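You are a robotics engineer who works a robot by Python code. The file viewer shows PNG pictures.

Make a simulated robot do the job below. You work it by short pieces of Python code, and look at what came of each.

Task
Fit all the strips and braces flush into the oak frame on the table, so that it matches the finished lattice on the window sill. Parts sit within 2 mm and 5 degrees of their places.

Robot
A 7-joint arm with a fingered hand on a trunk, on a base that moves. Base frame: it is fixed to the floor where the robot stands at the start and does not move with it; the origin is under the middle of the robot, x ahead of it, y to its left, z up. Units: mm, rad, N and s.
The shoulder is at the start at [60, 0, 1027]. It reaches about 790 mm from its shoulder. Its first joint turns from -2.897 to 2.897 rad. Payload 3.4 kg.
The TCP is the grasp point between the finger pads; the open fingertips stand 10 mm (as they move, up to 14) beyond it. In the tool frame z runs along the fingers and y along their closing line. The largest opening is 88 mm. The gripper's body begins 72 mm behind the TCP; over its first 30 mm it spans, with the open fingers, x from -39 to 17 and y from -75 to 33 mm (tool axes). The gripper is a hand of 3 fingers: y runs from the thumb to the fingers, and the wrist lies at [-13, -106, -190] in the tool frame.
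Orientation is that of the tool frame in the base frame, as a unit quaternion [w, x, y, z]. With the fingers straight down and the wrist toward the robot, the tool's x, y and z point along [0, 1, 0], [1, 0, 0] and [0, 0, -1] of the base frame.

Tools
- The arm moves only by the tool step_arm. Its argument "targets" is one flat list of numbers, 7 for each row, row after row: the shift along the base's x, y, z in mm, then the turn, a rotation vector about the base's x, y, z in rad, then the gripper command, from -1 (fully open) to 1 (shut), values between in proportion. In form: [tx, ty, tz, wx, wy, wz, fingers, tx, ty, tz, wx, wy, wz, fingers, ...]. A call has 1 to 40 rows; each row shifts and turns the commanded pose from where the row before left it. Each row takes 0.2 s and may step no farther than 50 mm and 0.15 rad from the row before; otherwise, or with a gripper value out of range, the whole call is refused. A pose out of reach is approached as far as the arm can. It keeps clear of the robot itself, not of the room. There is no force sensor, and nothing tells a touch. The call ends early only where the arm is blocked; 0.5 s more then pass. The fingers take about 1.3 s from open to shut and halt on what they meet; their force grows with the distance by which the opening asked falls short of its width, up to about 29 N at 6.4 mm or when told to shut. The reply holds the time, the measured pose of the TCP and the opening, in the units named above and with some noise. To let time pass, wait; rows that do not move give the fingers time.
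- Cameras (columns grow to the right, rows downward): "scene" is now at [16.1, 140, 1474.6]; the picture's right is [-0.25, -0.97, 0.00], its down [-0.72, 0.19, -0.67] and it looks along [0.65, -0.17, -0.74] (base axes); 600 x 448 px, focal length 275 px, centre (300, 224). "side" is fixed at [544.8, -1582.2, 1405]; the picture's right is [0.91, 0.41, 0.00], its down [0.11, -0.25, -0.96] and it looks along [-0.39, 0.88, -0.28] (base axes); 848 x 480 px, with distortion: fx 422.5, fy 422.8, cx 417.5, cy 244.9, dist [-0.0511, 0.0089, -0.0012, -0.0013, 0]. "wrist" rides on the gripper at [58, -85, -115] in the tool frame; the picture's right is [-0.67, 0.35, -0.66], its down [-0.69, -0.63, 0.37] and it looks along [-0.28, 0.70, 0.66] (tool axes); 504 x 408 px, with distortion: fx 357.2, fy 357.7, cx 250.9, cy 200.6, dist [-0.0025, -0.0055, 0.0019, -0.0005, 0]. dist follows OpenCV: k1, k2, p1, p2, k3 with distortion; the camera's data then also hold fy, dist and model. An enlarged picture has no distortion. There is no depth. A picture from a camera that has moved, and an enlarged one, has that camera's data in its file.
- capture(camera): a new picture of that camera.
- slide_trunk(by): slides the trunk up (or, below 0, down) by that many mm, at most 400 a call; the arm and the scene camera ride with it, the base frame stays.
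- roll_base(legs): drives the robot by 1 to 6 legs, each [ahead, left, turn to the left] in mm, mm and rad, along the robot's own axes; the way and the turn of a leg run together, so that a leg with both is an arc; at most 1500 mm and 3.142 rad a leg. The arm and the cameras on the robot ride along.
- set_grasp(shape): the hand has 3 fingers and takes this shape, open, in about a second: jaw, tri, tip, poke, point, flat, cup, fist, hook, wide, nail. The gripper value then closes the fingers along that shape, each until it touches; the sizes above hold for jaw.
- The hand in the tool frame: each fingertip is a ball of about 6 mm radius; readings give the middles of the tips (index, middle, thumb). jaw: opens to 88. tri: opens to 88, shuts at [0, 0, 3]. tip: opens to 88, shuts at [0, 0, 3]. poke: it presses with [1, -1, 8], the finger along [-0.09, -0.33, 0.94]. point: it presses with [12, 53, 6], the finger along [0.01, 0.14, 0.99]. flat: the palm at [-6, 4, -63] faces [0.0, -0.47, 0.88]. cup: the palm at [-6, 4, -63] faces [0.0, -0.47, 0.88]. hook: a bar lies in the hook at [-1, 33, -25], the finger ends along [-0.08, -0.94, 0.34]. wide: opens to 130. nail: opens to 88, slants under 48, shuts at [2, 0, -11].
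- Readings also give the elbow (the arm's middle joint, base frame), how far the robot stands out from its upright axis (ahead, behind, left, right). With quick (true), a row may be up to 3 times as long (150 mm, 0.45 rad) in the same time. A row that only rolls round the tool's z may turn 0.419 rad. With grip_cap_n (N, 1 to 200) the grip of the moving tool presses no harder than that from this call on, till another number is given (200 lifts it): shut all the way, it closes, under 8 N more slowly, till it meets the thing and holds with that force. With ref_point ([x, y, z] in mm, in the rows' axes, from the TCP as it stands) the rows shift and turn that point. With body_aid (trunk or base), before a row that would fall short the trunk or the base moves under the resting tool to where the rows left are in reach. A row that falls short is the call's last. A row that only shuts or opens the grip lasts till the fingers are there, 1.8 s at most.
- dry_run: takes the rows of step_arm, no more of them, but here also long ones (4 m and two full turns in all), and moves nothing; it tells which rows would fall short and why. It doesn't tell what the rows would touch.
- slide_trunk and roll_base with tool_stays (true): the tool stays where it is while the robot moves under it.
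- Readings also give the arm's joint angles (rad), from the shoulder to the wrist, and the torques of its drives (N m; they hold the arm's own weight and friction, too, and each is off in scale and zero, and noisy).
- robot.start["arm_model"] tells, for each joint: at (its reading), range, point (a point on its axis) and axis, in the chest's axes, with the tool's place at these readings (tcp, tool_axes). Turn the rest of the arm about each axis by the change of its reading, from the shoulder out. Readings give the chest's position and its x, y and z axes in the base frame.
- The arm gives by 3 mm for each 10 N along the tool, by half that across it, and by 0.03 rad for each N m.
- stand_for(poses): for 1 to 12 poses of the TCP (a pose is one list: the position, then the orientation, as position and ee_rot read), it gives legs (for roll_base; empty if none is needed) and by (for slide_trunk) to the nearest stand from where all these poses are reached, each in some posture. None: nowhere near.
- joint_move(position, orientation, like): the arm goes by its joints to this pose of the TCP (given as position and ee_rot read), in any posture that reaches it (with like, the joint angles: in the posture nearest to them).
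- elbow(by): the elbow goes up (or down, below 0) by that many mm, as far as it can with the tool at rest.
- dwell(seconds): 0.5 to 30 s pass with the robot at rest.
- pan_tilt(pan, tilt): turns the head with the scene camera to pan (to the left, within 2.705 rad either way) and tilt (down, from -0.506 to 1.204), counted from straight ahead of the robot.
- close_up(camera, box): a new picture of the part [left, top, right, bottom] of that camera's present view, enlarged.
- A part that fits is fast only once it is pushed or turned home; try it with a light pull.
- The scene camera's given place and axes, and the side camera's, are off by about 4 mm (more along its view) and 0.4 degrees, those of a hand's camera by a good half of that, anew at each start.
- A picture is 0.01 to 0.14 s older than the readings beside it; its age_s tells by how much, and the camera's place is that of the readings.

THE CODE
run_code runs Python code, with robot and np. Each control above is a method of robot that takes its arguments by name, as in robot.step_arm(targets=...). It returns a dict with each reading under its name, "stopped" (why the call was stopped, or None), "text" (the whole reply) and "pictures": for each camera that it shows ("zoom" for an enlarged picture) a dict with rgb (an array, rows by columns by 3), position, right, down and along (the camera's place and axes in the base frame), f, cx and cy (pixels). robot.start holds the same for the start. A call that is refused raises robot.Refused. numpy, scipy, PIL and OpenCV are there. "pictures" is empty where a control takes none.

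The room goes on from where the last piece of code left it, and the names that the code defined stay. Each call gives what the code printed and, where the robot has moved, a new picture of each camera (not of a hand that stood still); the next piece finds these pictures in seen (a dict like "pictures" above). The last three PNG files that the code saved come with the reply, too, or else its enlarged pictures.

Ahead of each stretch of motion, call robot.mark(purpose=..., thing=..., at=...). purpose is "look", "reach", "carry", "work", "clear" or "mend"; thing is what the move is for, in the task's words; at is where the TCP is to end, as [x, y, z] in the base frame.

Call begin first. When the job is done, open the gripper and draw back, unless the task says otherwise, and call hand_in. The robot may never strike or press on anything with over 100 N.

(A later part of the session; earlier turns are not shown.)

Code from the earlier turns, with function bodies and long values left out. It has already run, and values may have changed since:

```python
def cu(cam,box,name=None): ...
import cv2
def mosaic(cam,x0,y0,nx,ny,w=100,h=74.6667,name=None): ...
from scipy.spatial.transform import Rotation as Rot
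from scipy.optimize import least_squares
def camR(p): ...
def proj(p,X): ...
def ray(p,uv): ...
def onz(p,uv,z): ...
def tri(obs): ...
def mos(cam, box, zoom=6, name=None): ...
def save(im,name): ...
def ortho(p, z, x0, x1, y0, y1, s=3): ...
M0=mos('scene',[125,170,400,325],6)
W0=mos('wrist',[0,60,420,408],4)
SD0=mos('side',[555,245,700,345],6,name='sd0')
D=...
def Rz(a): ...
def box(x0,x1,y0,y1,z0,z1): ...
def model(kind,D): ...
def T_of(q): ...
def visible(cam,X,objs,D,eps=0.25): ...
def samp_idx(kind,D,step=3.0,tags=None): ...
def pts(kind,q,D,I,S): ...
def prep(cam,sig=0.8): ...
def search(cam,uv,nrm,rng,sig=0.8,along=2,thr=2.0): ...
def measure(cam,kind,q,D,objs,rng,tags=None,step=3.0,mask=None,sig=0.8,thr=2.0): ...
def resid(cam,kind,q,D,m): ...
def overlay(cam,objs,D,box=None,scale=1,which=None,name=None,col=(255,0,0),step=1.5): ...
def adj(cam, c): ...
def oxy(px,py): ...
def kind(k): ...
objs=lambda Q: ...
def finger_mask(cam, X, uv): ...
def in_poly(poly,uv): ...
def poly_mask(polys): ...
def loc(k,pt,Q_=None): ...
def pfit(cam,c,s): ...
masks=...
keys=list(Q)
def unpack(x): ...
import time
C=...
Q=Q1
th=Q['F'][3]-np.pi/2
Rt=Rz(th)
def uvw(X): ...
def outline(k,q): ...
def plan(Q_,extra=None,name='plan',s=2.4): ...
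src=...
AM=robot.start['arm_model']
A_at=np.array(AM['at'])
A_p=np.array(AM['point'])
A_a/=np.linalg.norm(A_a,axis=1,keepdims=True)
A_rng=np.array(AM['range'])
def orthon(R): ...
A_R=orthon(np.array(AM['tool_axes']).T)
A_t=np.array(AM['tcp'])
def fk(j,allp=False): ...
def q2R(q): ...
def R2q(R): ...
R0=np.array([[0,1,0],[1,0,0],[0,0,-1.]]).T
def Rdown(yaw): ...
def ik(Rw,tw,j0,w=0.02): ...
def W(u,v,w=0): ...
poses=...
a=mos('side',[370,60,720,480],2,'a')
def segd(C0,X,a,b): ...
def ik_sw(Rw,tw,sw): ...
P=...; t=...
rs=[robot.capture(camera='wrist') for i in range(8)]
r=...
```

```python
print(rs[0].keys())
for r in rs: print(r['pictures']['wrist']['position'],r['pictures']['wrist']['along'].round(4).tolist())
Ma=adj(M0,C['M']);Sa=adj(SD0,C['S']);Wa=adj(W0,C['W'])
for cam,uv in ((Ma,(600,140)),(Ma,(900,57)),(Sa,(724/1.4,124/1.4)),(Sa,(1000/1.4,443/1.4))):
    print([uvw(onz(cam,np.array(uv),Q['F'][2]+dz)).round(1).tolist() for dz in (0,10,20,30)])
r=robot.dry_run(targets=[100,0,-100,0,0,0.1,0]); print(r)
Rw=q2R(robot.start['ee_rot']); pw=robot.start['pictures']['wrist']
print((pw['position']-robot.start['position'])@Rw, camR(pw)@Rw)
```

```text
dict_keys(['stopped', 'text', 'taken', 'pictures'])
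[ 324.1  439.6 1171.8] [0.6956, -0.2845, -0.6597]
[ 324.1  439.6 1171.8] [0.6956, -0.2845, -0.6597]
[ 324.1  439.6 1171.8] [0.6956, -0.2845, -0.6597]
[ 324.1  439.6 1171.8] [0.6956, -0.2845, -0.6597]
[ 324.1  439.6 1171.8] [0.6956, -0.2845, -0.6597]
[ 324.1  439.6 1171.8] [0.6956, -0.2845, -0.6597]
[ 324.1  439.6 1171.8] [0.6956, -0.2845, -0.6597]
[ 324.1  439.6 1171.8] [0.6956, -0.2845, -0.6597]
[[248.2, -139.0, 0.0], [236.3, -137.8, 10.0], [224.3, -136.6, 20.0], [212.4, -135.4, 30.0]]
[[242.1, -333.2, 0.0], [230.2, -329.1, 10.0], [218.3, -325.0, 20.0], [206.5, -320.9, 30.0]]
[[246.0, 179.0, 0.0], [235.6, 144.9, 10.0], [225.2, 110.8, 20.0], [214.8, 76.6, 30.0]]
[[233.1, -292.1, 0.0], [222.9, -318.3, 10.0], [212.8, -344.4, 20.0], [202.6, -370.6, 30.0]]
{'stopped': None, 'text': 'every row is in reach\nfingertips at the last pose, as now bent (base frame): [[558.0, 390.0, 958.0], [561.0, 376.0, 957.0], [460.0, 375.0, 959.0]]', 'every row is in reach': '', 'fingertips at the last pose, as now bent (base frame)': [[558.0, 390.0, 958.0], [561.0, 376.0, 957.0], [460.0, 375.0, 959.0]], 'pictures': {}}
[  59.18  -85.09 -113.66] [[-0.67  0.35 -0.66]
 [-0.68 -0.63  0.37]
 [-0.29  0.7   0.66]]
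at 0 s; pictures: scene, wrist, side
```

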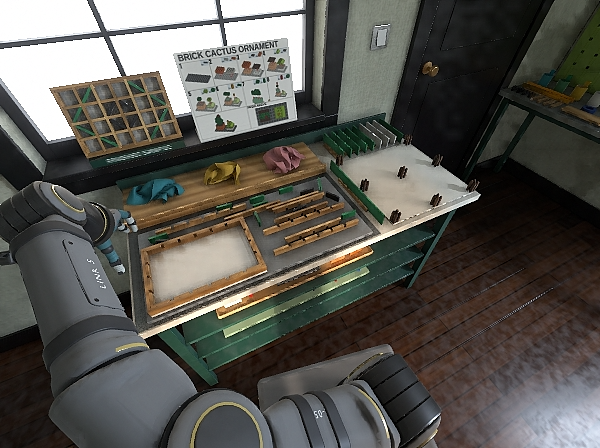

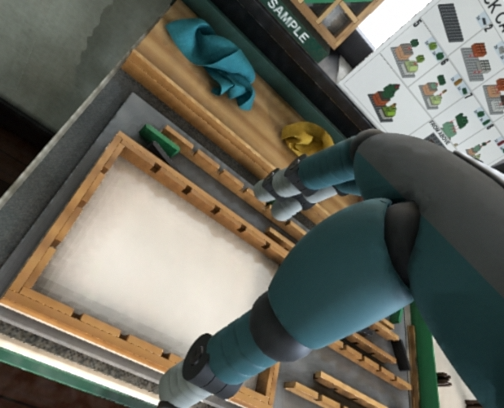

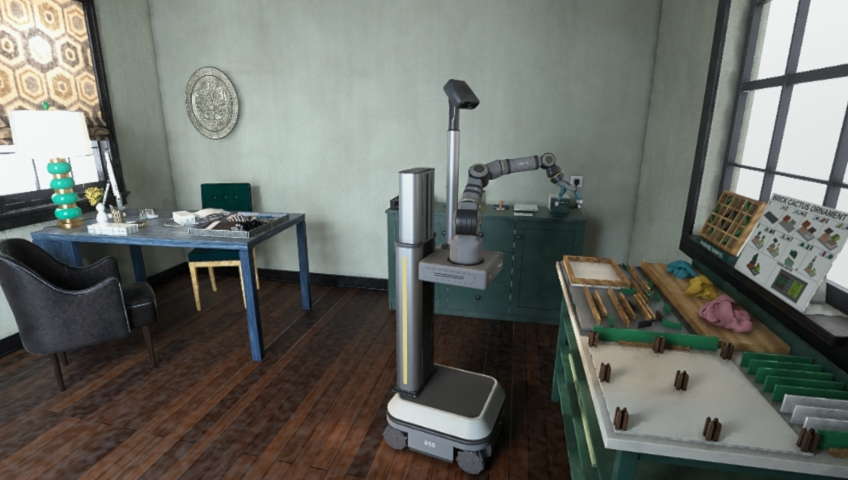

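```python
g=W(-450,-130)[:2]; p0=np.array(robot.start['robot x, y, heading']); h=th-p0[2]
d=Rz(-(p0[2]+h/2))[:2,:2]@(g-p0[:2])/np.sinc(h/2/np.pi)
print(g,d,h)
tcp=np.r_[g+Rz(h)[:2,:2]@(np.array(robot.start['position'][:2])-p0[:2]),1058]
robot.mark(purpose='reach',thing='strips and oak frame on the table',at=[float(v) for v in tcp])
r=robot.roll_base(legs=[[float(d[0]),float(d[1]),float(h)]]); print(r['text']); last=r
```

```text
[131.4   81.04] [141.32  67.43] 0.19348645445938695
time_s: 1.6
position: [457.9, 535.8, 1058.8]
ee_rot: [0.001, 0.632, 0.775, -0.001]
width: 87.8
shape: jaw
fingertips: [[4.7, 48.9, 2.1], [-9.0, 49.7, 3.0], [0.0, -50.0, 1.2]]
joint angles: [1.319, -0.911, 1.585, 1.326, 0.627, 1.131, 0.501]
joint torques: [-0.43, 9.05, -4.87, -3.77, -0.15, -0.28, 0.13]
elbow: [132.9, 292.6, 1185.6]
trunk travel left (down, up): [-500.0, 90.0]
robot x, y, heading: [131.8, 77.8, 0.204]
stands out: [473.0, 278.0, 458.0, 264.0]
chest position: [132.6, 81.7, 1025.9]
chest axes: [[0.9797, 0.2006, 0.0005], [-0.2006, 0.9797, -0.0014], [-0.0007, 0.0013, 1.0]]
head pan, tilt: [-0.255, 0.838]
at 2 s; pictures: scene, wrist, side
```

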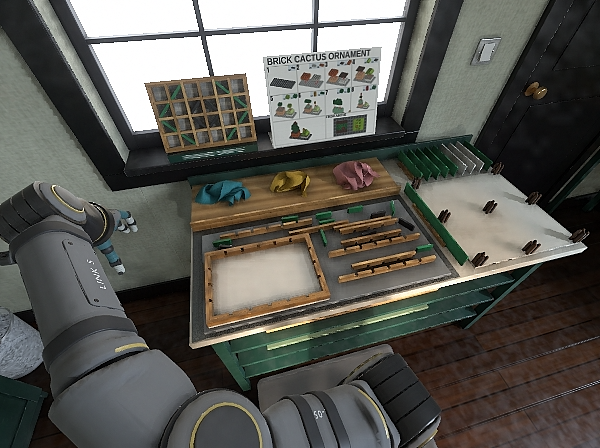

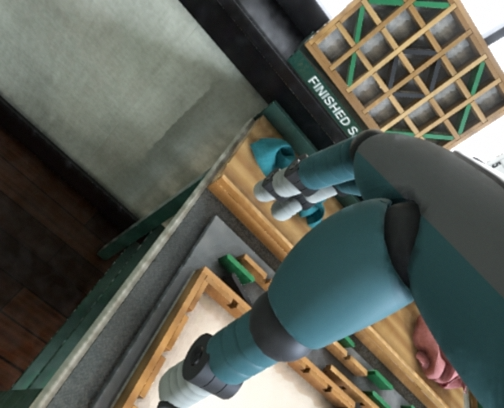

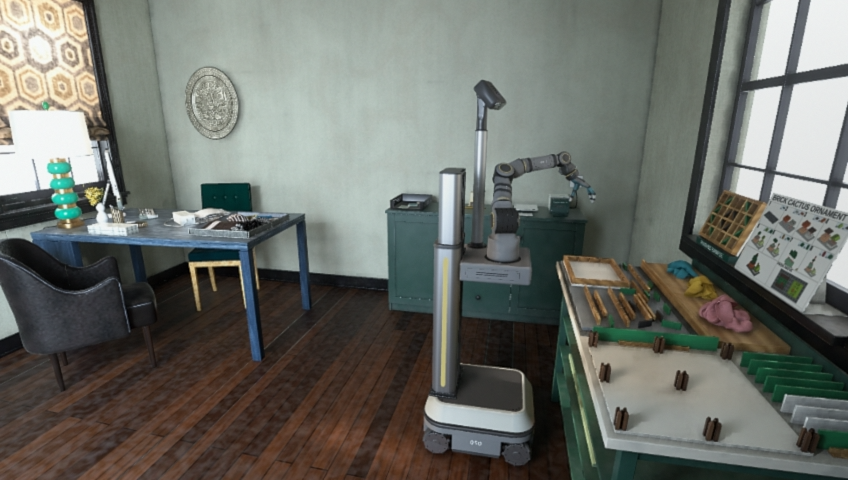

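```python
src=r'''
def fitcam(cam,c0,Qs,rngs=(10,6,3,2),mask=None,step=4,prior=(6,0.02),occ=None,verbose=True,sig=0.8):
    c=np.array(c0,float); prep(cam,sig); ob=objs(occ or Qs)
    for rng in rngs:
        ca=adj(cam,c); Xs=[];Us=[];Ns=[]
        for k,q in Qs.items():
            u=proj(ca,q[:3]); 
            m=measure(ca,kind(k),q,D,ob,rng,mask=mask,step=step,sig=sig)
            if m: Xs.append(pts(kind(k),q,D,m['I'],m['S'])[0]);Us.append(m['uv']);Ns.append(m['nrm'])
        X=np.vstack(Xs);U=np.vstack(Us);N=np.vstack(Ns)
        r=least_squares(lambda x:np.r_[((proj(adj(cam,x),X)-U)*N).sum(1),(x[:3]-c0[:3])/prior[0],(x[3:]-c0[3:])/prior[1]],c,x_scale=[1,1,1,.002,.002,.002],loss='cauchy',f_scale=max(0.6,rng/4))
        c=r.x
    if verbose: print('fitcam n',len(X),'med %.2f'%np.median(abs(r.fun)),c[:3],np.degrees(c[3:]))
    return c
'''
open('lib4.py','w').write(src); exec(src)
M1=mos('scene',[195,190,460,335],6)
W1=mos('wrist',[100,225,420,408],4)
S1_=mos('scene',[140,70,265,170],6,'s1')
cM1=fitcam(M1,C['M'],Q)
cW1=fitcam(W1,C['W'],Q,mask=finger_mask)
overlay(adj(M1,cM1),objs(Q),D,name='a',step=3);overlay(adj(W1,cW1),objs(Q),D,name='b',step=3);
pw=seen['wrist'];Rw=q2R(last['ee_rot']);print((pw['position']-last['position'])@Rw)
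```

```text
fitcam n 3600 med 0.11 [ 7.73 -4.91  0.58] [-0.04 -0.23  0.11]
fitcam n 503 med 0.83 [-7.59 -4.44  2.55] [-1.15  1.13 -1.17]
[  59.09  -85.02 -113.24]
at 2 s; pictures: s1.png, a.png, b.png
```

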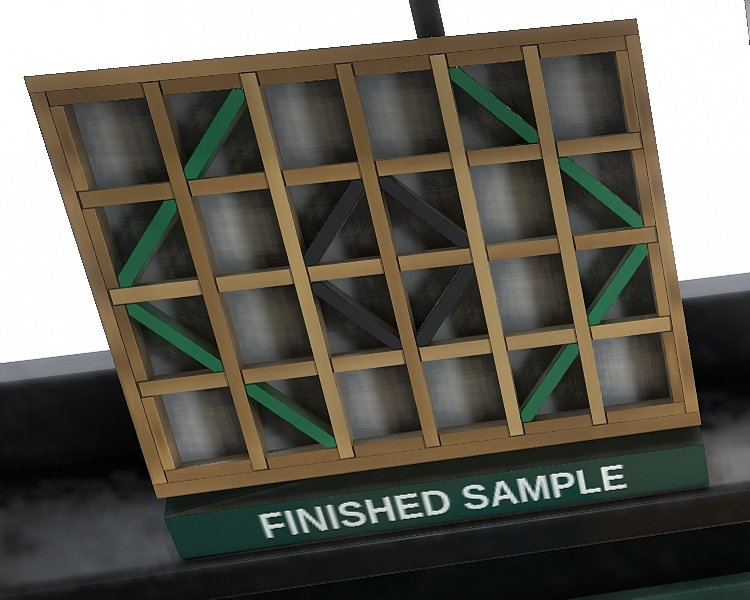

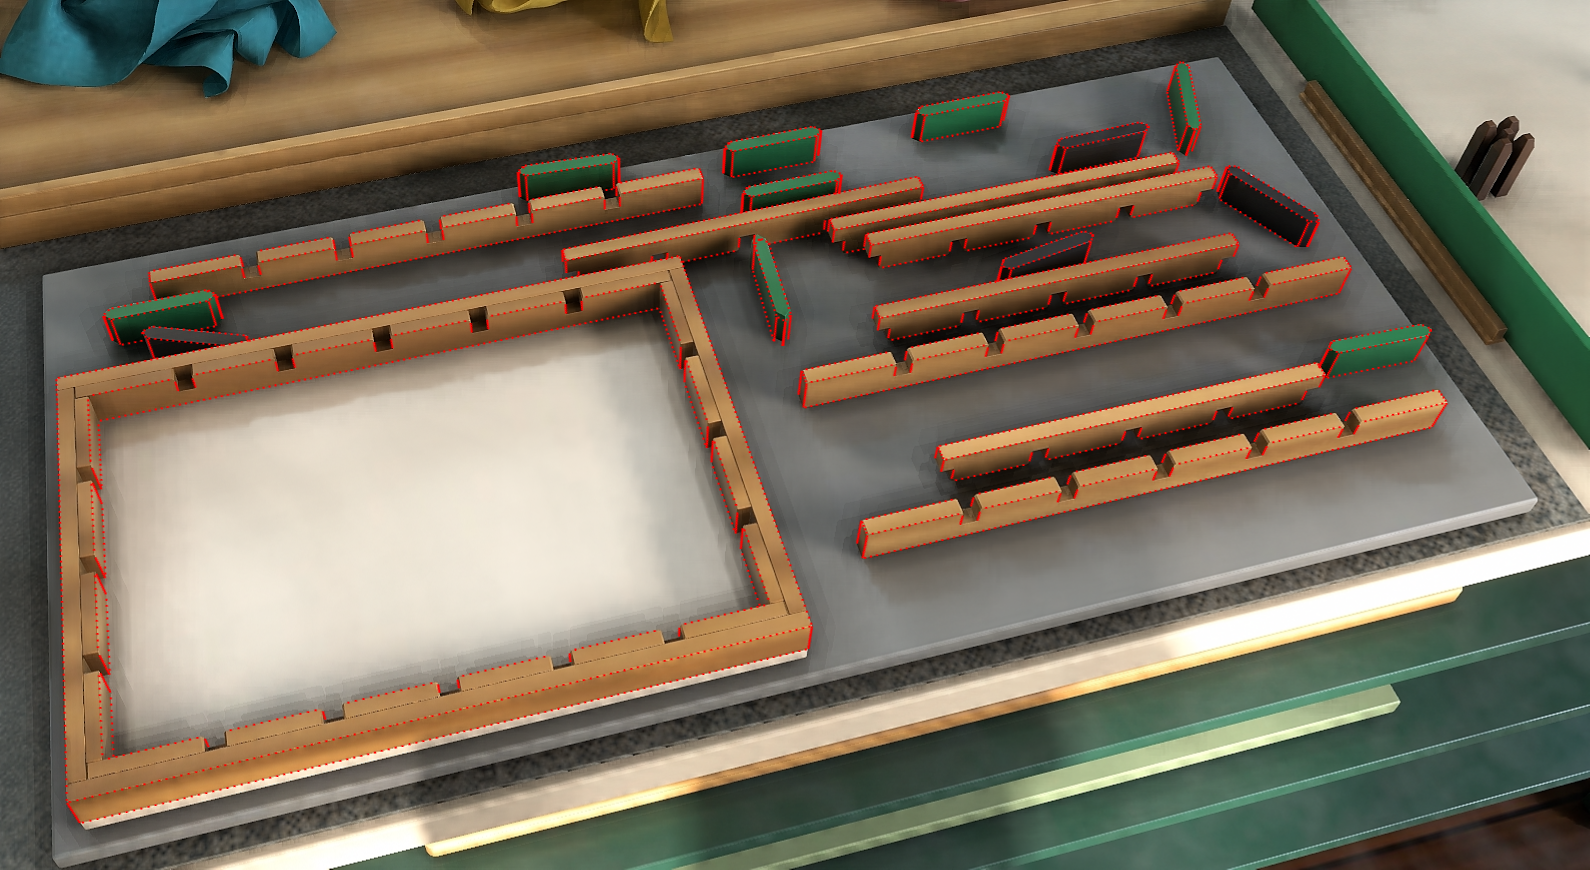

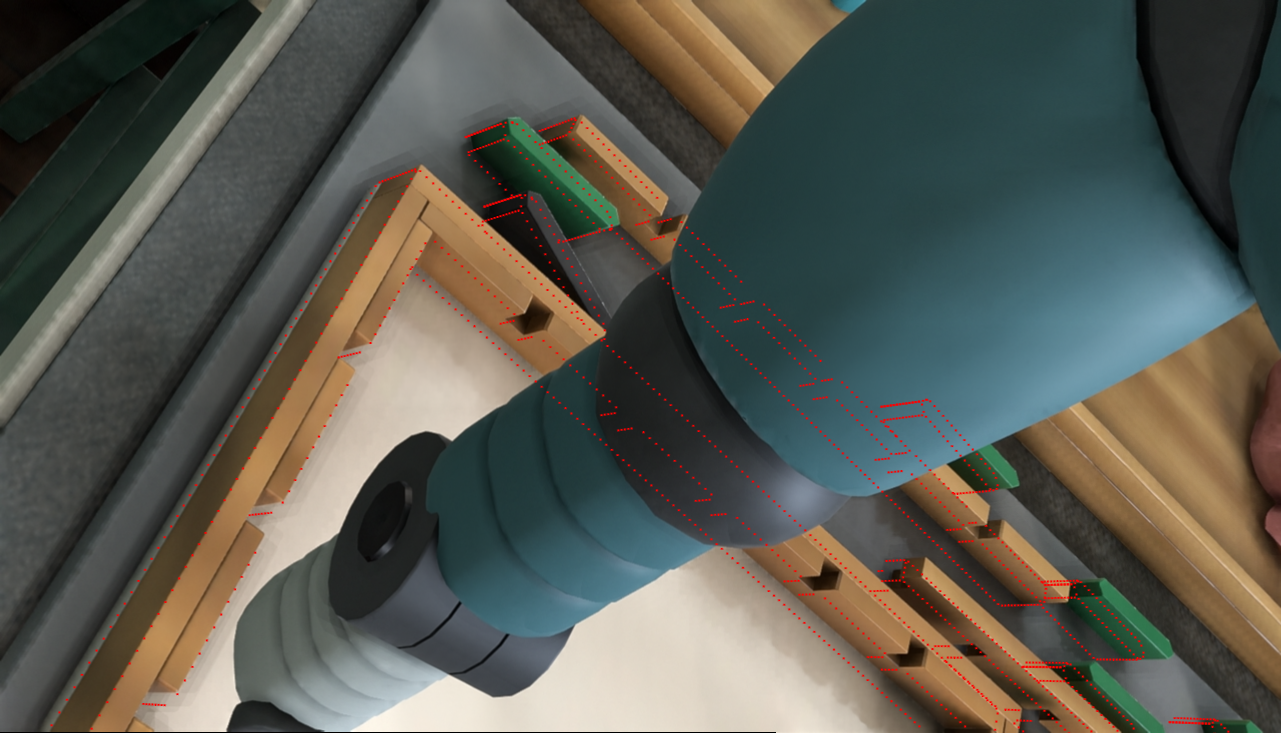

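```python
cw1=[(loc('F',(161,-111,0)),(421,165)),(loc('L1',(152.3,-4,0)),(582,116)),(loc('F',(146,-96,0)),(431,236)),(loc('G1',(28.8,0,0)),(513,117)),(loc('S1',(102.4,-4,0)),(924,558)),(loc('G2',(-28.8,0,0)),(1018,485)),(loc('G3',(-28.8,0,0)),(1168,656)),(loc('F',(146,45,0)),(178,695))]
c0=pfit(W1,cw1,1)
cW1=fitcam(W1,c0,Q,mask=finger_mask,rngs=(6,4,3,2))
cW0=fitcam(W0,C['W'],Q,mask=masks['W'],rngs=(6,4,3,2))
a_=overlay(adj(W1,cW1),objs(Q),D,step=3,name='a');b_=overlay(adj(W0,cW0),objs(Q),D,step=3,name='b',scale=0.75);
```

```text
[1.52 1.68 0.91] [-0.54 -0.   -0.25] [ 0.73  0.    0.65 -0.92  3.24 -3.25 -4.98  3.47 -0.74 -0.12 -0.96  1.12  1.61 -0.32  0.21  0.42]
fitcam n 874 med 0.37 [ 3.08  4.39 -0.76] [-0.26 -0.13 -0.01]
fitcam n 1082 med 0.53 [-1.91 -1.3  -1.8 ] [-0.63  0.71 -0.79]
at 2 s; pictures: a.png, b.png
```

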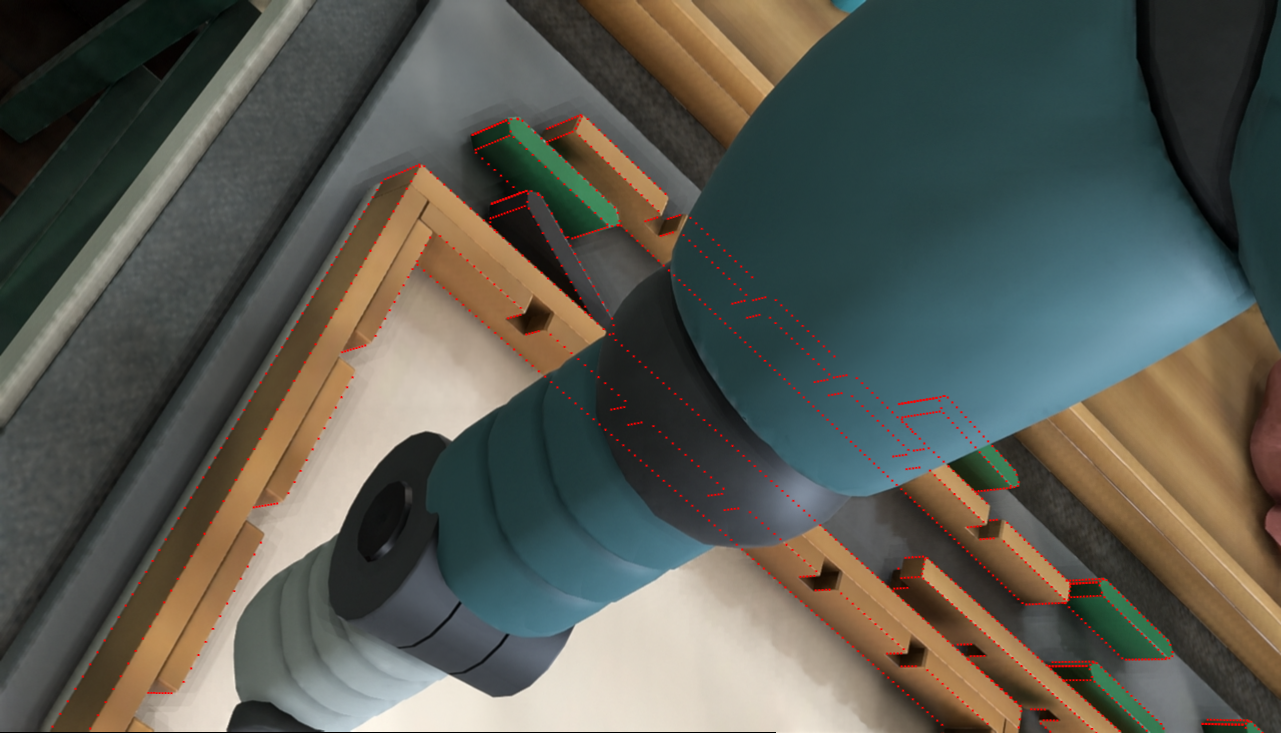

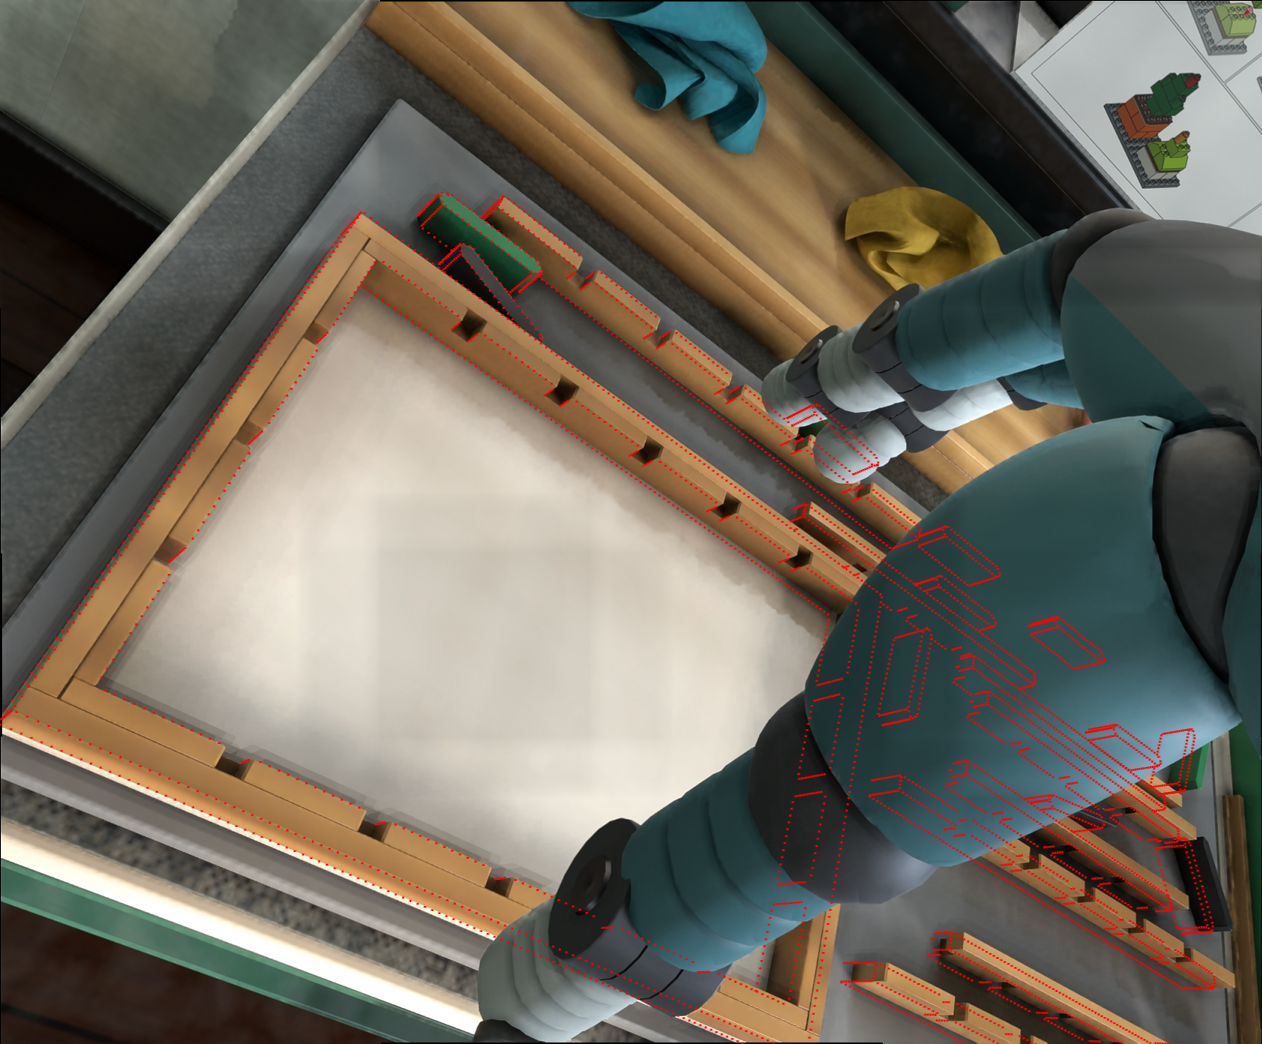

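```python
cw=[(loc('F',(161,-111,0)),(335,201)),(loc('L1',(152.3,-4,0)),(471,184)),(loc('F',(146,96,0)),(91,637)),(loc('L3',(152.3,-4,0)),(808,899)),(loc('S5',(102.4,-4,0)),(893,870)),(loc('L2',(-152.3,-4,0)),(1152,908))]
c0=pfit(W0,cw,0.7)
cW0=fitcam(W0,c0,Q,mask=masks['W'],rngs=(8,6,4,3,2))
cW0=fitcam(W0,cW1,Q,mask=masks['W'],rngs=(12,8,6,4,3,2))
b_=overlay(adj(W0,cW0),objs(Q),D,step=3,name='b',scale=0.75);
```

```text
[13.89 -0.78 -4.25] [-0.6  -0.98 -0.4 ] [ 2.67  0.94 -1.22  2.24 -4.84 -0.22 15.01 -4.48 -2.82 -1.92 -7.65  4.55]
fitcam n 1553 med 0.26 [4.27 3.11 0.54] [-0.3  -0.12  0.06]
fitcam n 1552 med 0.26 [4.26 3.12 0.54] [-0.3  -0.12  0.06]
at 2 s; pictures: b.png
```

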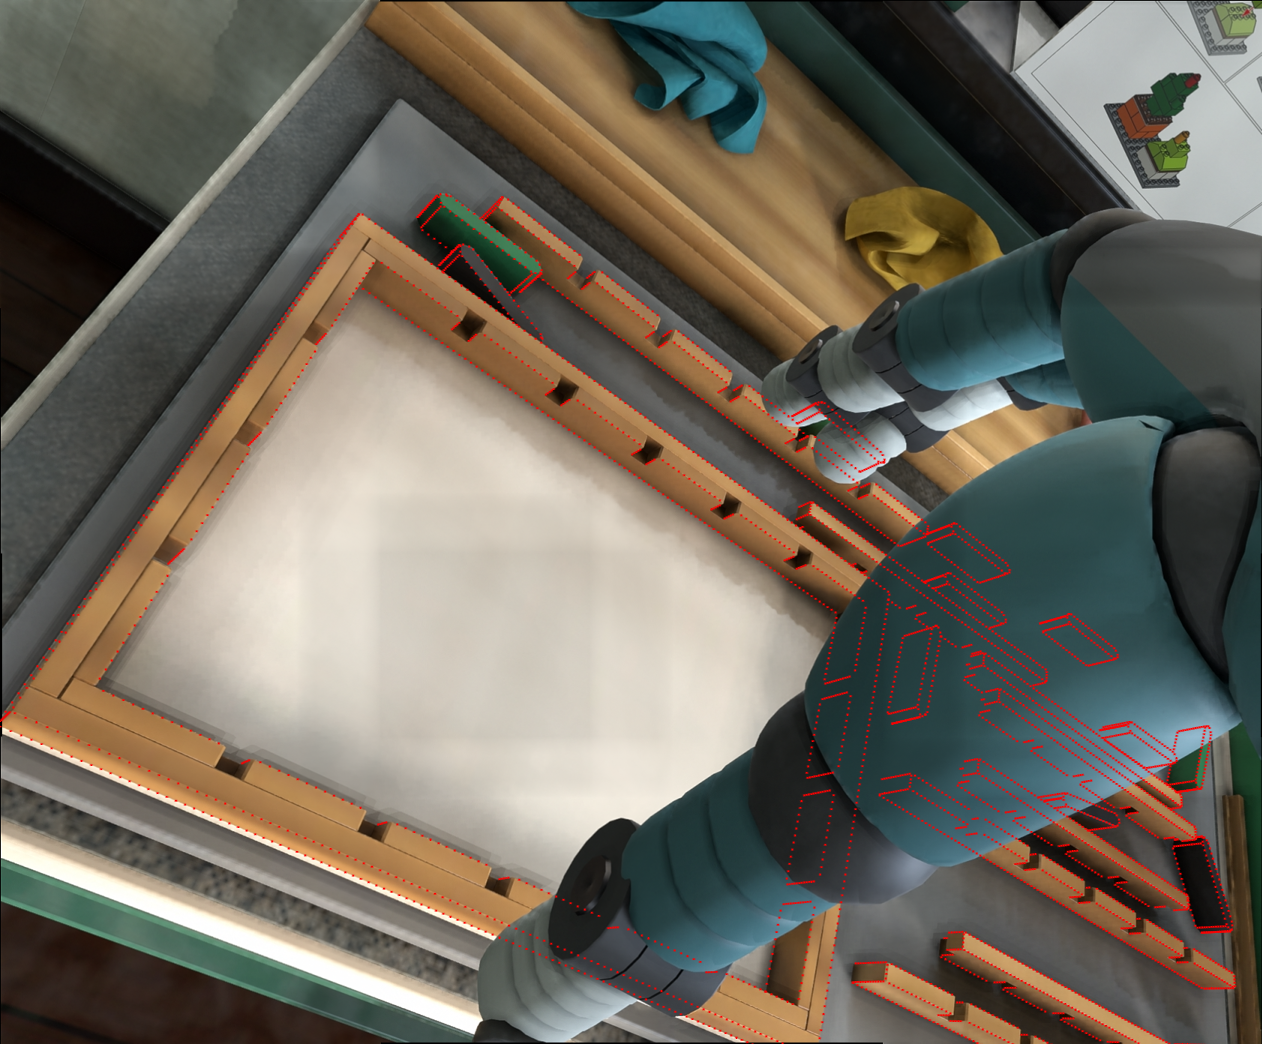

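```python
cams={'M0':M0,'M1':M1,'W0':W0,'W1':W1,'S':SD0}; ck=list(cams)
masks={'M0':None,'M1':None,'S':None,'W0':masks['W'],'W1':poly_mask([np.array([(215,735),(225,600),(325,530),(400,420),(540,360),(660,260),(690,150),(820,0),(1290,0),(1290,300),(880,510),(700,570),(510,705),(400,735)])])}
for c in cams.values(): prep(c)
grp={'M0':0,'M1':0,'W0':1,'W1':1,'S':2}
dk=['p','t','H','nw','LL','LS','LB','tb','HB','tipw','FL','FW','rail','HF','sw']
def unpack(x):
    C_={k:x[6*grp[k]:6*grp[k]+6]+x[18+6*i:24+6*i] for i,k in enumerate(ck)}; o=48
    D_=dict(D); D_.update(zip(dk,x[o:o+len(dk)])); o+=len(dk)
    zb,zf=x[o:o+2]; o+=2; Q_={}
    for k in keys:
        z=zf if k=='F' else zb+(D_['HB'] if kind(k)=='B' else D_['H'])
        Q_[k]=np.array([x[o],x[o+1],z,x[o+2]]); o+=3
    return C_,D_,Q_
x=np.r_[cM1,cW0,C['S'],C['M']-cM1,np.zeros(12),cW1-cW0,np.zeros(6),[D[k] for k in dk],Q['L1'][2]-D['H'],Q['F'][2],np.concatenate([Q[k][[0,1,3]] for k in keys])]
xs=np.r_[[1,1,1,.002,.002,.002]*8,np.ones(len(dk)+2),[1,1,.01]*len(keys)]
for rng in (4,3,2):
    t0=time.time()
    C_,D1,Q1=unpack(x); ms=[]
    for c in ck:
        ca=adj(cams[c],C_[c])
        for k in keys:
            m=measure(ca,kind(k),Q1[k],D1,objs(Q1),rng*(0.6 if c=='S' else 1)+0.5,mask=masks[c],step=5,tags=None)
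            if m: ms.append((c,k,m))
    def fun(x):
        C_,D_,Q_=unpack(x); ca={c:adj(cams[c],C_[c]) for c in ck}
        r=np.concatenate([resid(ca[c],kind(k),Q_[k],D_,m) for c,k,m in ms])
        r=np.sign(r)*0.6*np.sqrt(np.log1p((r/0.6)**2))
        pr=[np.r_[x[6*i:6*i+3]/s,x[6*i+3:6*i+6]/(s*0.00175)] for i,s in enumerate((2.5,1.5,2.5))]
        pr+=[np.r_[x[18+6*i:21+6*i]/0.3,x[21+6*i:24+6*i]/0.0005] for i in range(5)]
        return np.concatenate([r]+pr)
    r=least_squares(fun,x,x_scale=xs,max_nfev=10); x=r.x
    C_,D1,Q1=unpack(x)
    print(rng,len(r.fun),np.median(abs(r.fun)),{k:round(float(D1[k]),2) for k in dk},x[48+len(dk):50+len(dk)],time.time()-t0)
for c in ck: print(c,C_[c][:3],np.degrees(C_[c][3:]))
print(Q1['F'],Q['F'])
```

```text
4 10713 0.1358277018474901 {'p': 50.08, 't': 8.14, 'H': 21.54, 'nw': 8.77, 'LL': 305.25, 'LS': 205.17, 'LB': 57.78, 'tb': 7.69, 'HB': 21.65, 'tipw': 0.13, 'FL': 322.59, 'FW': 222.02, 'rail': 6.88, 'HF': 21.71, 'sw': 8.71} [777.81 807.47] 20.257488012313843
3 10701 0.13407563379566276 {'p': 50.07, 't': 8.14, 'H': 21.55, 'nw': 8.78, 'LL': 305.26, 'LS': 205.17, 'LB': 57.79, 'tb': 7.69, 'HB': 21.66, 'tipw': 0.13, 'FL': 322.58, 'FW': 222.02, 'rail': 6.88, 'HF': 21.71, 'sw': 8.71} [777.81 807.48] 20.96080994606018
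2 10647 0.13250697703441555 {'p': 50.07, 't': 8.14, 'H': 21.55, 'nw': 8.78, 'LL': 305.28, 'LS': 205.17, 'LB': 57.79, 'tb': 7.7, 'HB': 21.65, 'tipw': 0.13, 'FL': 322.57, 'FW': 222.02, 'rail': 6.88, 'HF': 21.71, 'sw': 8.7} [777.83 807.49] 19.99311876296997
M0 [ 1.66 -2.96  0.81] [ 0.08 -0.21  0.13]
M1 [ 1.38 -3.06  1.  ] [ 0.07 -0.22  0.14]
W0 [-0.4  -1.02 -0.46] [-0.25 -0.11  0.09]
W1 [-0.62 -0.75 -0.75] [-0.23 -0.14  0.04]
S [-0.16  2.17  1.06] [ 0.11  0.01 -0.08]
[548.33 302.63 807.49   1.77] [547.36 296.39 808.86   1.77]
at 2 s; pictures: none, as the robot has not moved
```

```python
s=50/D1['p']; D.update({k:float(D1[k]*s) for k in dk}); F0=Q1['F'].copy()
Q={k:np.r_[F0[:3]+(q[:3]-F0[:3])*s,q[3]] for k,q in Q1.items()}
Qinit={k:q.copy() for k,q in Q.items()}
th=Q['F'][3]-np.pi/2; Rt=Rz(th)
CM=x[0:6].copy(); CW=x[6:12].copy(); CS=x[12:18].copy()
src=r'''
from scipy.spatial.transform import Slerp
def gval(w): return float(np.clip(1-w/44.0,-1,1))
ST={'p':np.array(last['position'],float),'R':q2R(last['ee_rot']),'g':-1.0}
LOG=[]
def plan_rows(wps,start=None):
    # wps: dicts p, R (or None), g (or None), v (mm a row on the leg to it), r (blend radius at it)
    st=start or ST
    P=[st['p']];Rs=[st['R']];G=[st['g']];V=[];Br=[0]
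    for w in wps:
        P.append(np.array(w['p'],float));Rs.append(w.get('R') if w.get('R') is not None else Rs[-1]);G.append(w['g'] if w.get('g') is not None else G[-1]);V.append(w.get('v',40));Br.append(w.get('r',0))
    n=len(wps);P=np.array(P);Ls=np.linalg.norm(np.diff(P,axis=0),axis=1)
    ss=np.linspace(0,n,n*400+1); seg=np.minimum(ss.astype(int),n-1); fr=ss-seg
    X=P[seg]+(P[seg+1]-P[seg])*fr[:,None]
    for i in range(1,n):
        if Br[i]>0 and Ls[i-1]>1e-6 and Ls[i]>1e-6:
            a=min(Br[i]/Ls[i-1],0.5 if Br[i-1]>0 else 1);b=min(Br[i]/Ls[i],0.5 if (i+1<n and Br[i+1]>0) else 1)
            A=P[i]+(P[i-1]-P[i])*a;B=P[i]+(P[i+1]-P[i])*b
            m=(ss>=i-a)&(ss<=i+b); t=np.where(ss[m]<i,0.5*(ss[m]-i+a)/a,0.5+0.5*(ss[m]-i)/b)[:,None]
            X[m]=(1-t)**2*A+2*t*(1-t)*P[i]+t**2*B
    RR=Slerp(np.arange(n+1),Rot.from_matrix(Rs))(ss); GG=np.interp(ss,np.arange(n+1),G)
    dl=np.linalg.norm(np.diff(X,axis=0),axis=1); da=(RR[1:]*RR[:-1].inv()).magnitude(); dg=np.abs(np.diff(GG))
    de=np.maximum.reduce([dl,da*330,dg*100,np.full_like(dl,1e-6)])
    vm=np.array(V,float)[seg[:-1]]; vm=np.minimum(vm,46); acc=14.0
    vv=np.r_[1.0,np.minimum(vm[:-1],vm[1:]),1.0]
    for i in range(1,len(vv)): vv[i]=min(vv[i],np.sqrt(vv[i-1]**2+2*acc*de[i-1]))
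    for i in range(len(vv)-2,-1,-1): vv[i]=min(vv[i],np.sqrt(vv[i+1]**2+2*acc*de[i]))
    T=np.r_[0,np.cumsum(de/((vv[1:]+vv[:-1])/2))]; N=max(1,int(np.ceil(T[-1]-0.05)))
    sk=np.interp(np.linspace(0,T[-1],N+1),T,ss)
    Xk=np.stack([np.interp(sk,ss,X[:,k]) for k in range(3)],1); Rk=Slerp(np.arange(n+1),Rot.from_matrix(Rs))(sk.clip(0,n)); Gk=np.interp(sk,ss,GG)
    rows=np.c_[np.diff(Xk,axis=0),(Rk[1:]*Rk[:-1].inv()).as_rotvec(),Gk[1:]]
    return rows,dict(p=P[-1],R=Rs[-1],g=G[-1])
def report(r):
    p=np.array(r['position']);R=q2R(r['ee_rot'])
    print('t %.1f'%r['time_s'],'stopped:',r['stopped'],'| tcp uvw',uvw(p),'err',(p-ST['p'])@Rt,'rot err deg',np.degrees(Rot.from_matrix(R@ST['R'].T).as_rotvec()@Rt),'width',r['width'])
    print('   tips',r['fingertips'],'j',r['joint angles'],'tq',r['joint torques'])
def send(rows,end,**kw):
    global last
    rows=np.asarray(rows,float)
    for i in range(0,len(rows),40):
        r=robot.step_arm(targets=[float(v) for v in rows[i:i+40].ravel()],**kw); last=r
        if r['stopped']: break
    ST.update(end); LOG.append((dict(ST),{k:v for k,v in r.items() if k not in('pictures','text')},{k:{a:b for a,b in p.items() if a!='rgb'} for k,p in r['pictures'].items()}))
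    report(r)
    if r['stopped']: print(r['text'])
    return r
def go(wps,check=True,**kw):
    rows,end=plan_rows(wps)
    if check and len(rows)>3:
        d=robot.dry_run(targets=[float(v) for v in rows[:40].ravel()])
        if 'every row is in reach' not in d['text']: print(d['text']); raise RuntimeError('not in reach')
    return send(rows,end,**kw)
def grip(w,**kw):
    g=gval(w); return send([[0,0,0,0,0,0,g]],dict(g=g),**kw)
def mark(purpose,thing,at): robot.mark(purpose=purpose,thing=thing,at=[float(v) for v in at])
UP=np.array([0,0,1.])
'''
open('lib5.py','w').write(src); exec(src)
gp=loc('L1',(23,0,-4)); print(gp)
mark('reach','long strip',gp)
r=go([dict(p=gp+UP*110+Rt@[-15,15,0],R=Rdown(th),g=gval(26),r=60),dict(p=gp+UP*30,v=25)])
```

```text
[721.22 321.26 795.39]
t 5.3 stopped: None | tcp uvw [173.3  -15.34  16.81] err [ 0.09  0.02 -1.09] rot err deg [ 0.32 -0.03  0.06] width 25.6
   tips [[5.0, 19.5, 3.1], [-8.7, 18.8, 3.4], [-0.1, -20.2, 1.6]] j [2.307, -1.038, 2.225, 1.471, 1.246, 0.48, -0.534] tq [-0.78, 11.73, -4.46, -3.51, 0.13, -0.33, 0.07]
at 5 s; pictures: scene, wrist, side
```

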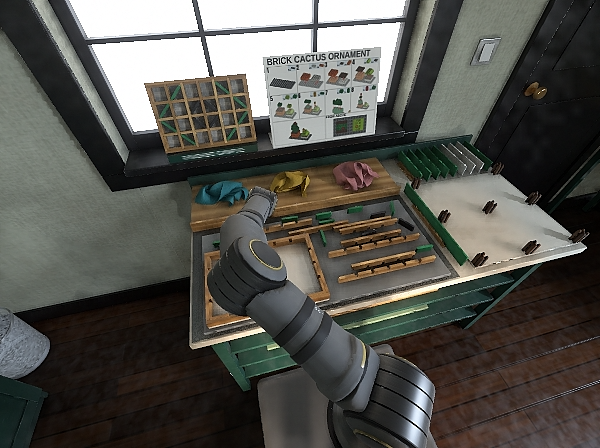

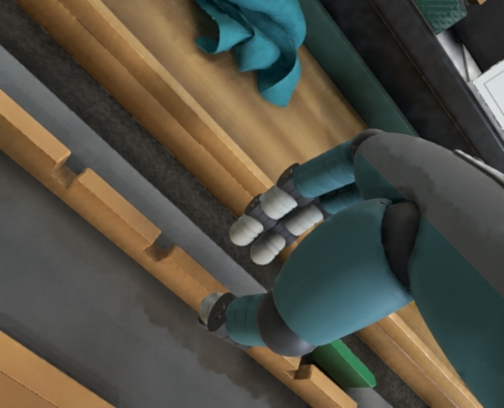

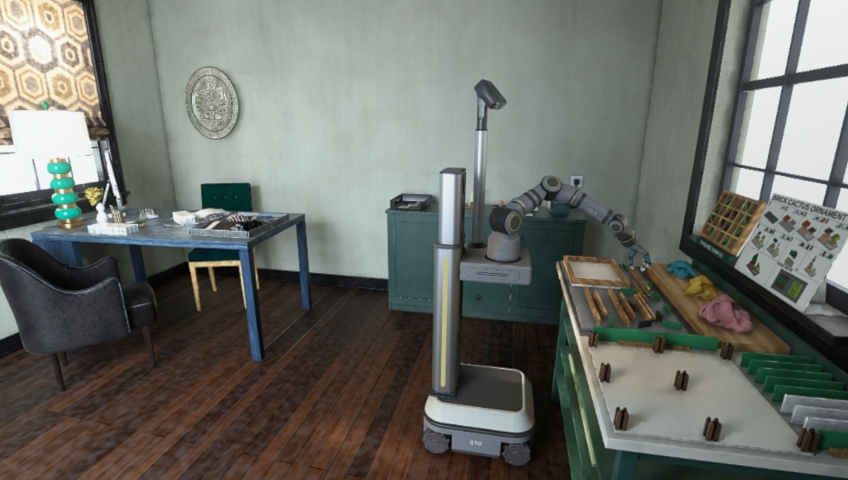

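```python
def tips_world(r):
    R=q2R(r['ee_rot']); return np.array(r['fingertips'])@R.T+np.array(r['position'])
def draw_tips(im,cam,r,scale=1,off=(0,0)):
    for X in tips_world(r):
        u=(proj(cam,X)-off)*scale; rad=cam['f']*6/((X-cam['position'])@camR(cam)[2])*scale
        cv2.circle(im,(int(u[0]*16),int(u[1]*16)),int(rad*16),(255,255,0),1,cv2.LINE_AA,4)
    return im
Wp=mos('wrist',[0,0,504,408],3)
cw=fitcam(Wp,CW,Q,mask=finger_mask,rngs=(14,10,6,3,2),prior=(1.5,0.004))
ca=adj(Wp,cw)
im=overlay(ca,objs(Q),D,step=2,scale=0.8); draw_tips(im,adj(Wp,CW),last,0.8); save(im,'a')
pw=seen['wrist'];Rw=q2R(last['ee_rot']);print((pw['position']-last['position'])@Rw)
b=mos('side',[590,205,690,285],6,'b')
```

```text
fitcam n 197 med 0.25 [-1.16  0.3  -0.42] [-0.12 -0.21  0.13]
[  59.32  -83.98 -114.31]
at 5 s; pictures: a.png, b.png
```

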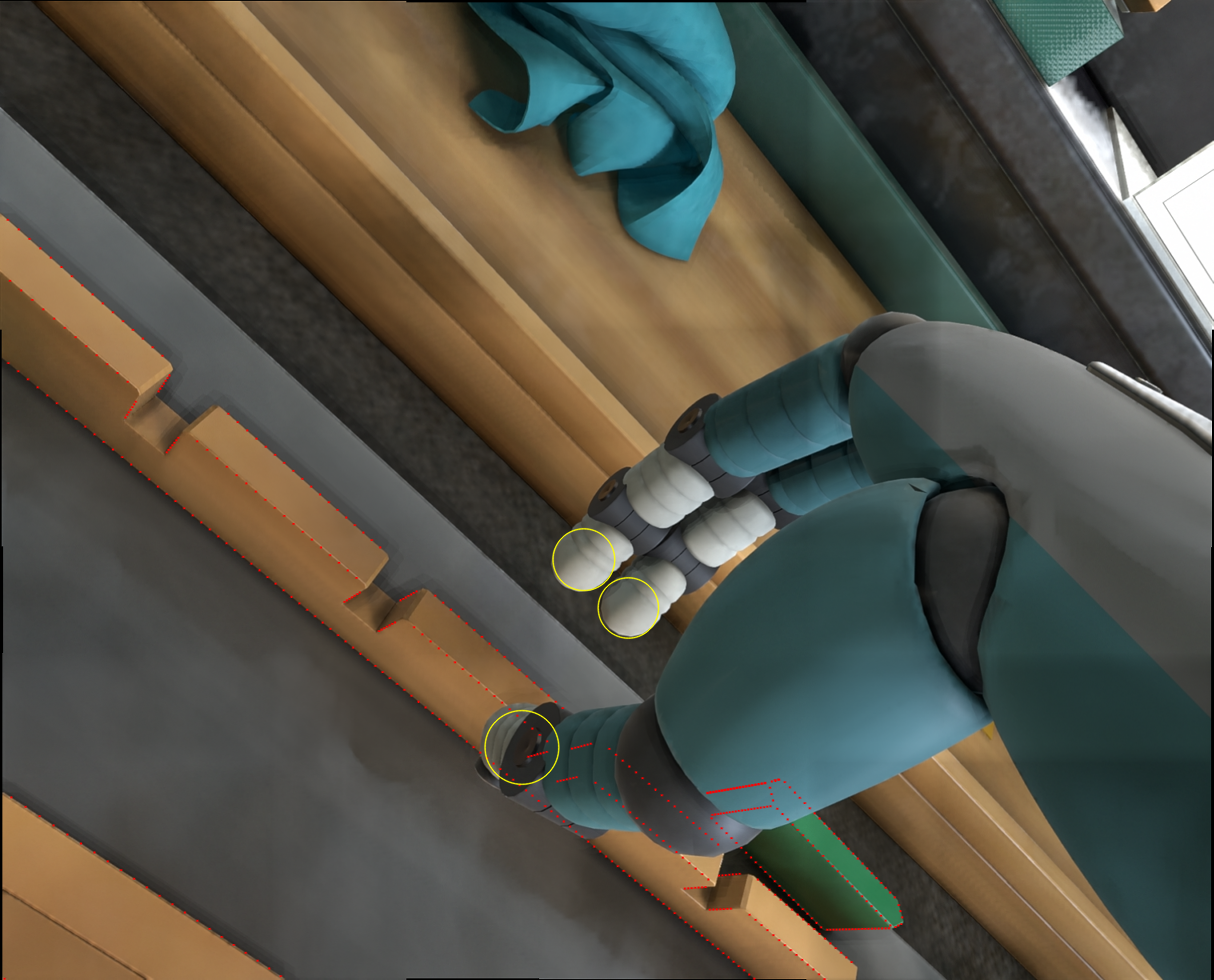

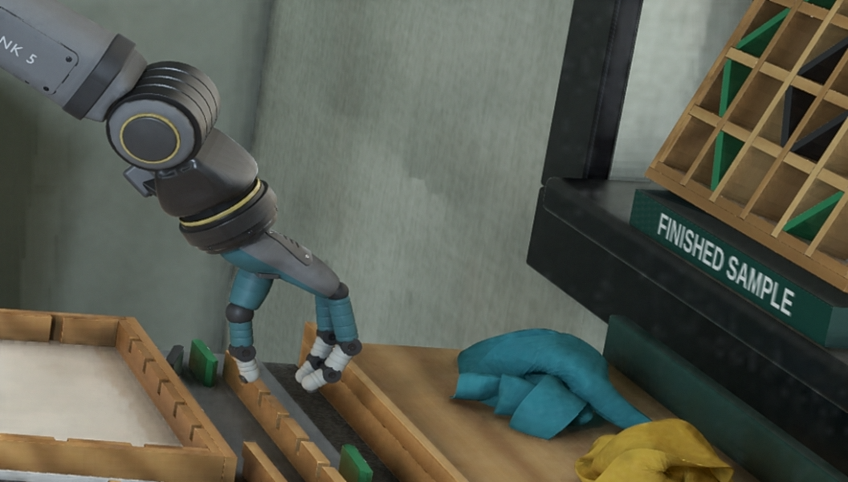

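```python
sb=adj(b,CS)
def tool_plane(cam,r,x=0,y0=-70,y1=80,z0=-110,z1=25,s=6):
    R=q2R(r['ee_rot']);p=np.array(r['position'])
    ys=y0+(np.arange(int((y1-y0)*s))+.5)/s; zs=z0+(np.arange(int((z1-z0)*s))+.5)/s
    Z,Y=np.meshgrid(zs,ys,indexing='ij')
    uv=proj(cam,np.stack([np.full_like(Y,x),Y,Z],-1)@R.T+p).astype(np.float32)
    im=cv2.remap(cam['rgb'],uv[...,0],uv[...,1],cv2.INTER_CUBIC)
    for y in range(y0,y1,10):
        for z in range(-110,z1,10): cv2.circle(im,(int((y-y0)*s),int((z-z0)*s)),2 if (y and z) else 3,(255,255,0) if (y and z) else (255,0,0),-1)
    return im
i1=tool_plane(sb,last,-9); i2=tool_plane(adj(Wp,CW),last,5)
save(np.hstack([i1,i2]),'a')
```

```text
at 5 s; pictures: a.png
```

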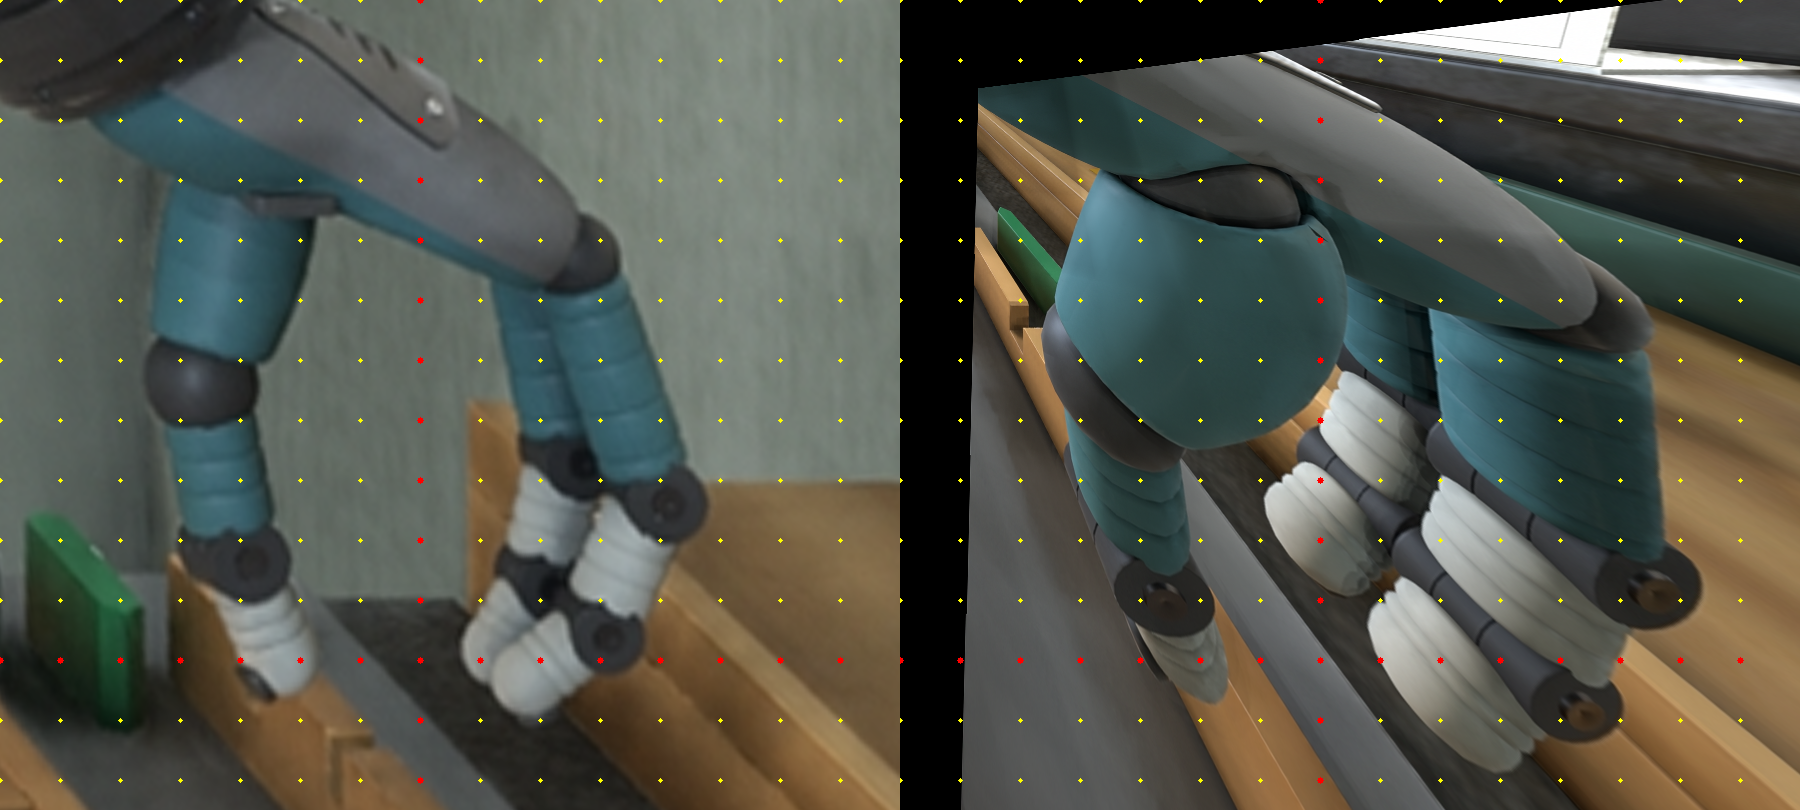

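```python
def vis_tcp(cam,c,r):
    a0=adj(cam,CW);a1=adj(cam,c); A=camR(a1).T@camR(a0)
    return a1['position']+A@(np.array(r['position'])-a0['position']),A@q2R(r['ee_rot'])
p,R=vis_tcp(Wp,cw,last); print('vision tcp',uvw(p),'target',uvw(gp))
gp=loc('L1',(23,0,-3))
r=go([dict(p=gp+UP*1.0+Rt@[0.3,0,0],g=gval(15),v=12)])
Wp=mos('wrist',[0,100,420,408],3)
cw=fitcam(Wp,CW,Q,mask=finger_mask,rngs=(14,10,6,3,2),prior=(1.5,0.004))
p,R=vis_tcp(Wp,cw,last); print('vision tcp',uvw(p),'target',uvw(gp))
im=overlay(adj(Wp,cw),objs(Q),D,step=2,scale=0.8); draw_tips(im,adj(Wp,CW),last,0.8); save(im,'a')
pw=seen['wrist'];Rw=q2R(last['ee_rot']);print((last['pictures']['wrist']['position']-last['position'])@Rw)
```

```text
vision tcp [172.6  -15.36  15.74] target [173.21 -15.36 -12.11]
t 6.8 stopped: None | tcp uvw [172.81 -15.24 -11.09] err [-0.7   0.12 -0.99] rot err deg [ 0.32 -0.03  0.06] width 13.5
   tips [[4.5, 14.2, 3.9], [-8.9, 13.3, 3.5], [-0.2, -14.7, 2.9]] j [2.313, -1.107, 2.231, 1.464, 1.365, 0.463, -0.611] tq [-0.79, 11.54, -4.64, -3.75, 0.19, -0.24, 0.1]
fitcam n 188 med 0.21 [-0.66  1.6  -1.21] [ 0.2  -0.09  0.42]
vision tcp [171.64 -15.85 -11.47] target [173.21 -15.36 -11.11]
Traceback (most recent call last):
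  File "code23", line 12, in <module>
    pw=seen['wrist'];Rw=q2R(last['ee_rot']);print((last['pictures']['wrist']['position']-last['position'])@Rw)
                                                   ~~~~~~~~~~~~~~~~^^^^^^^^^
KeyError: 'wrist'
at 7 s; pictures: scene, wrist, side, a.png
```

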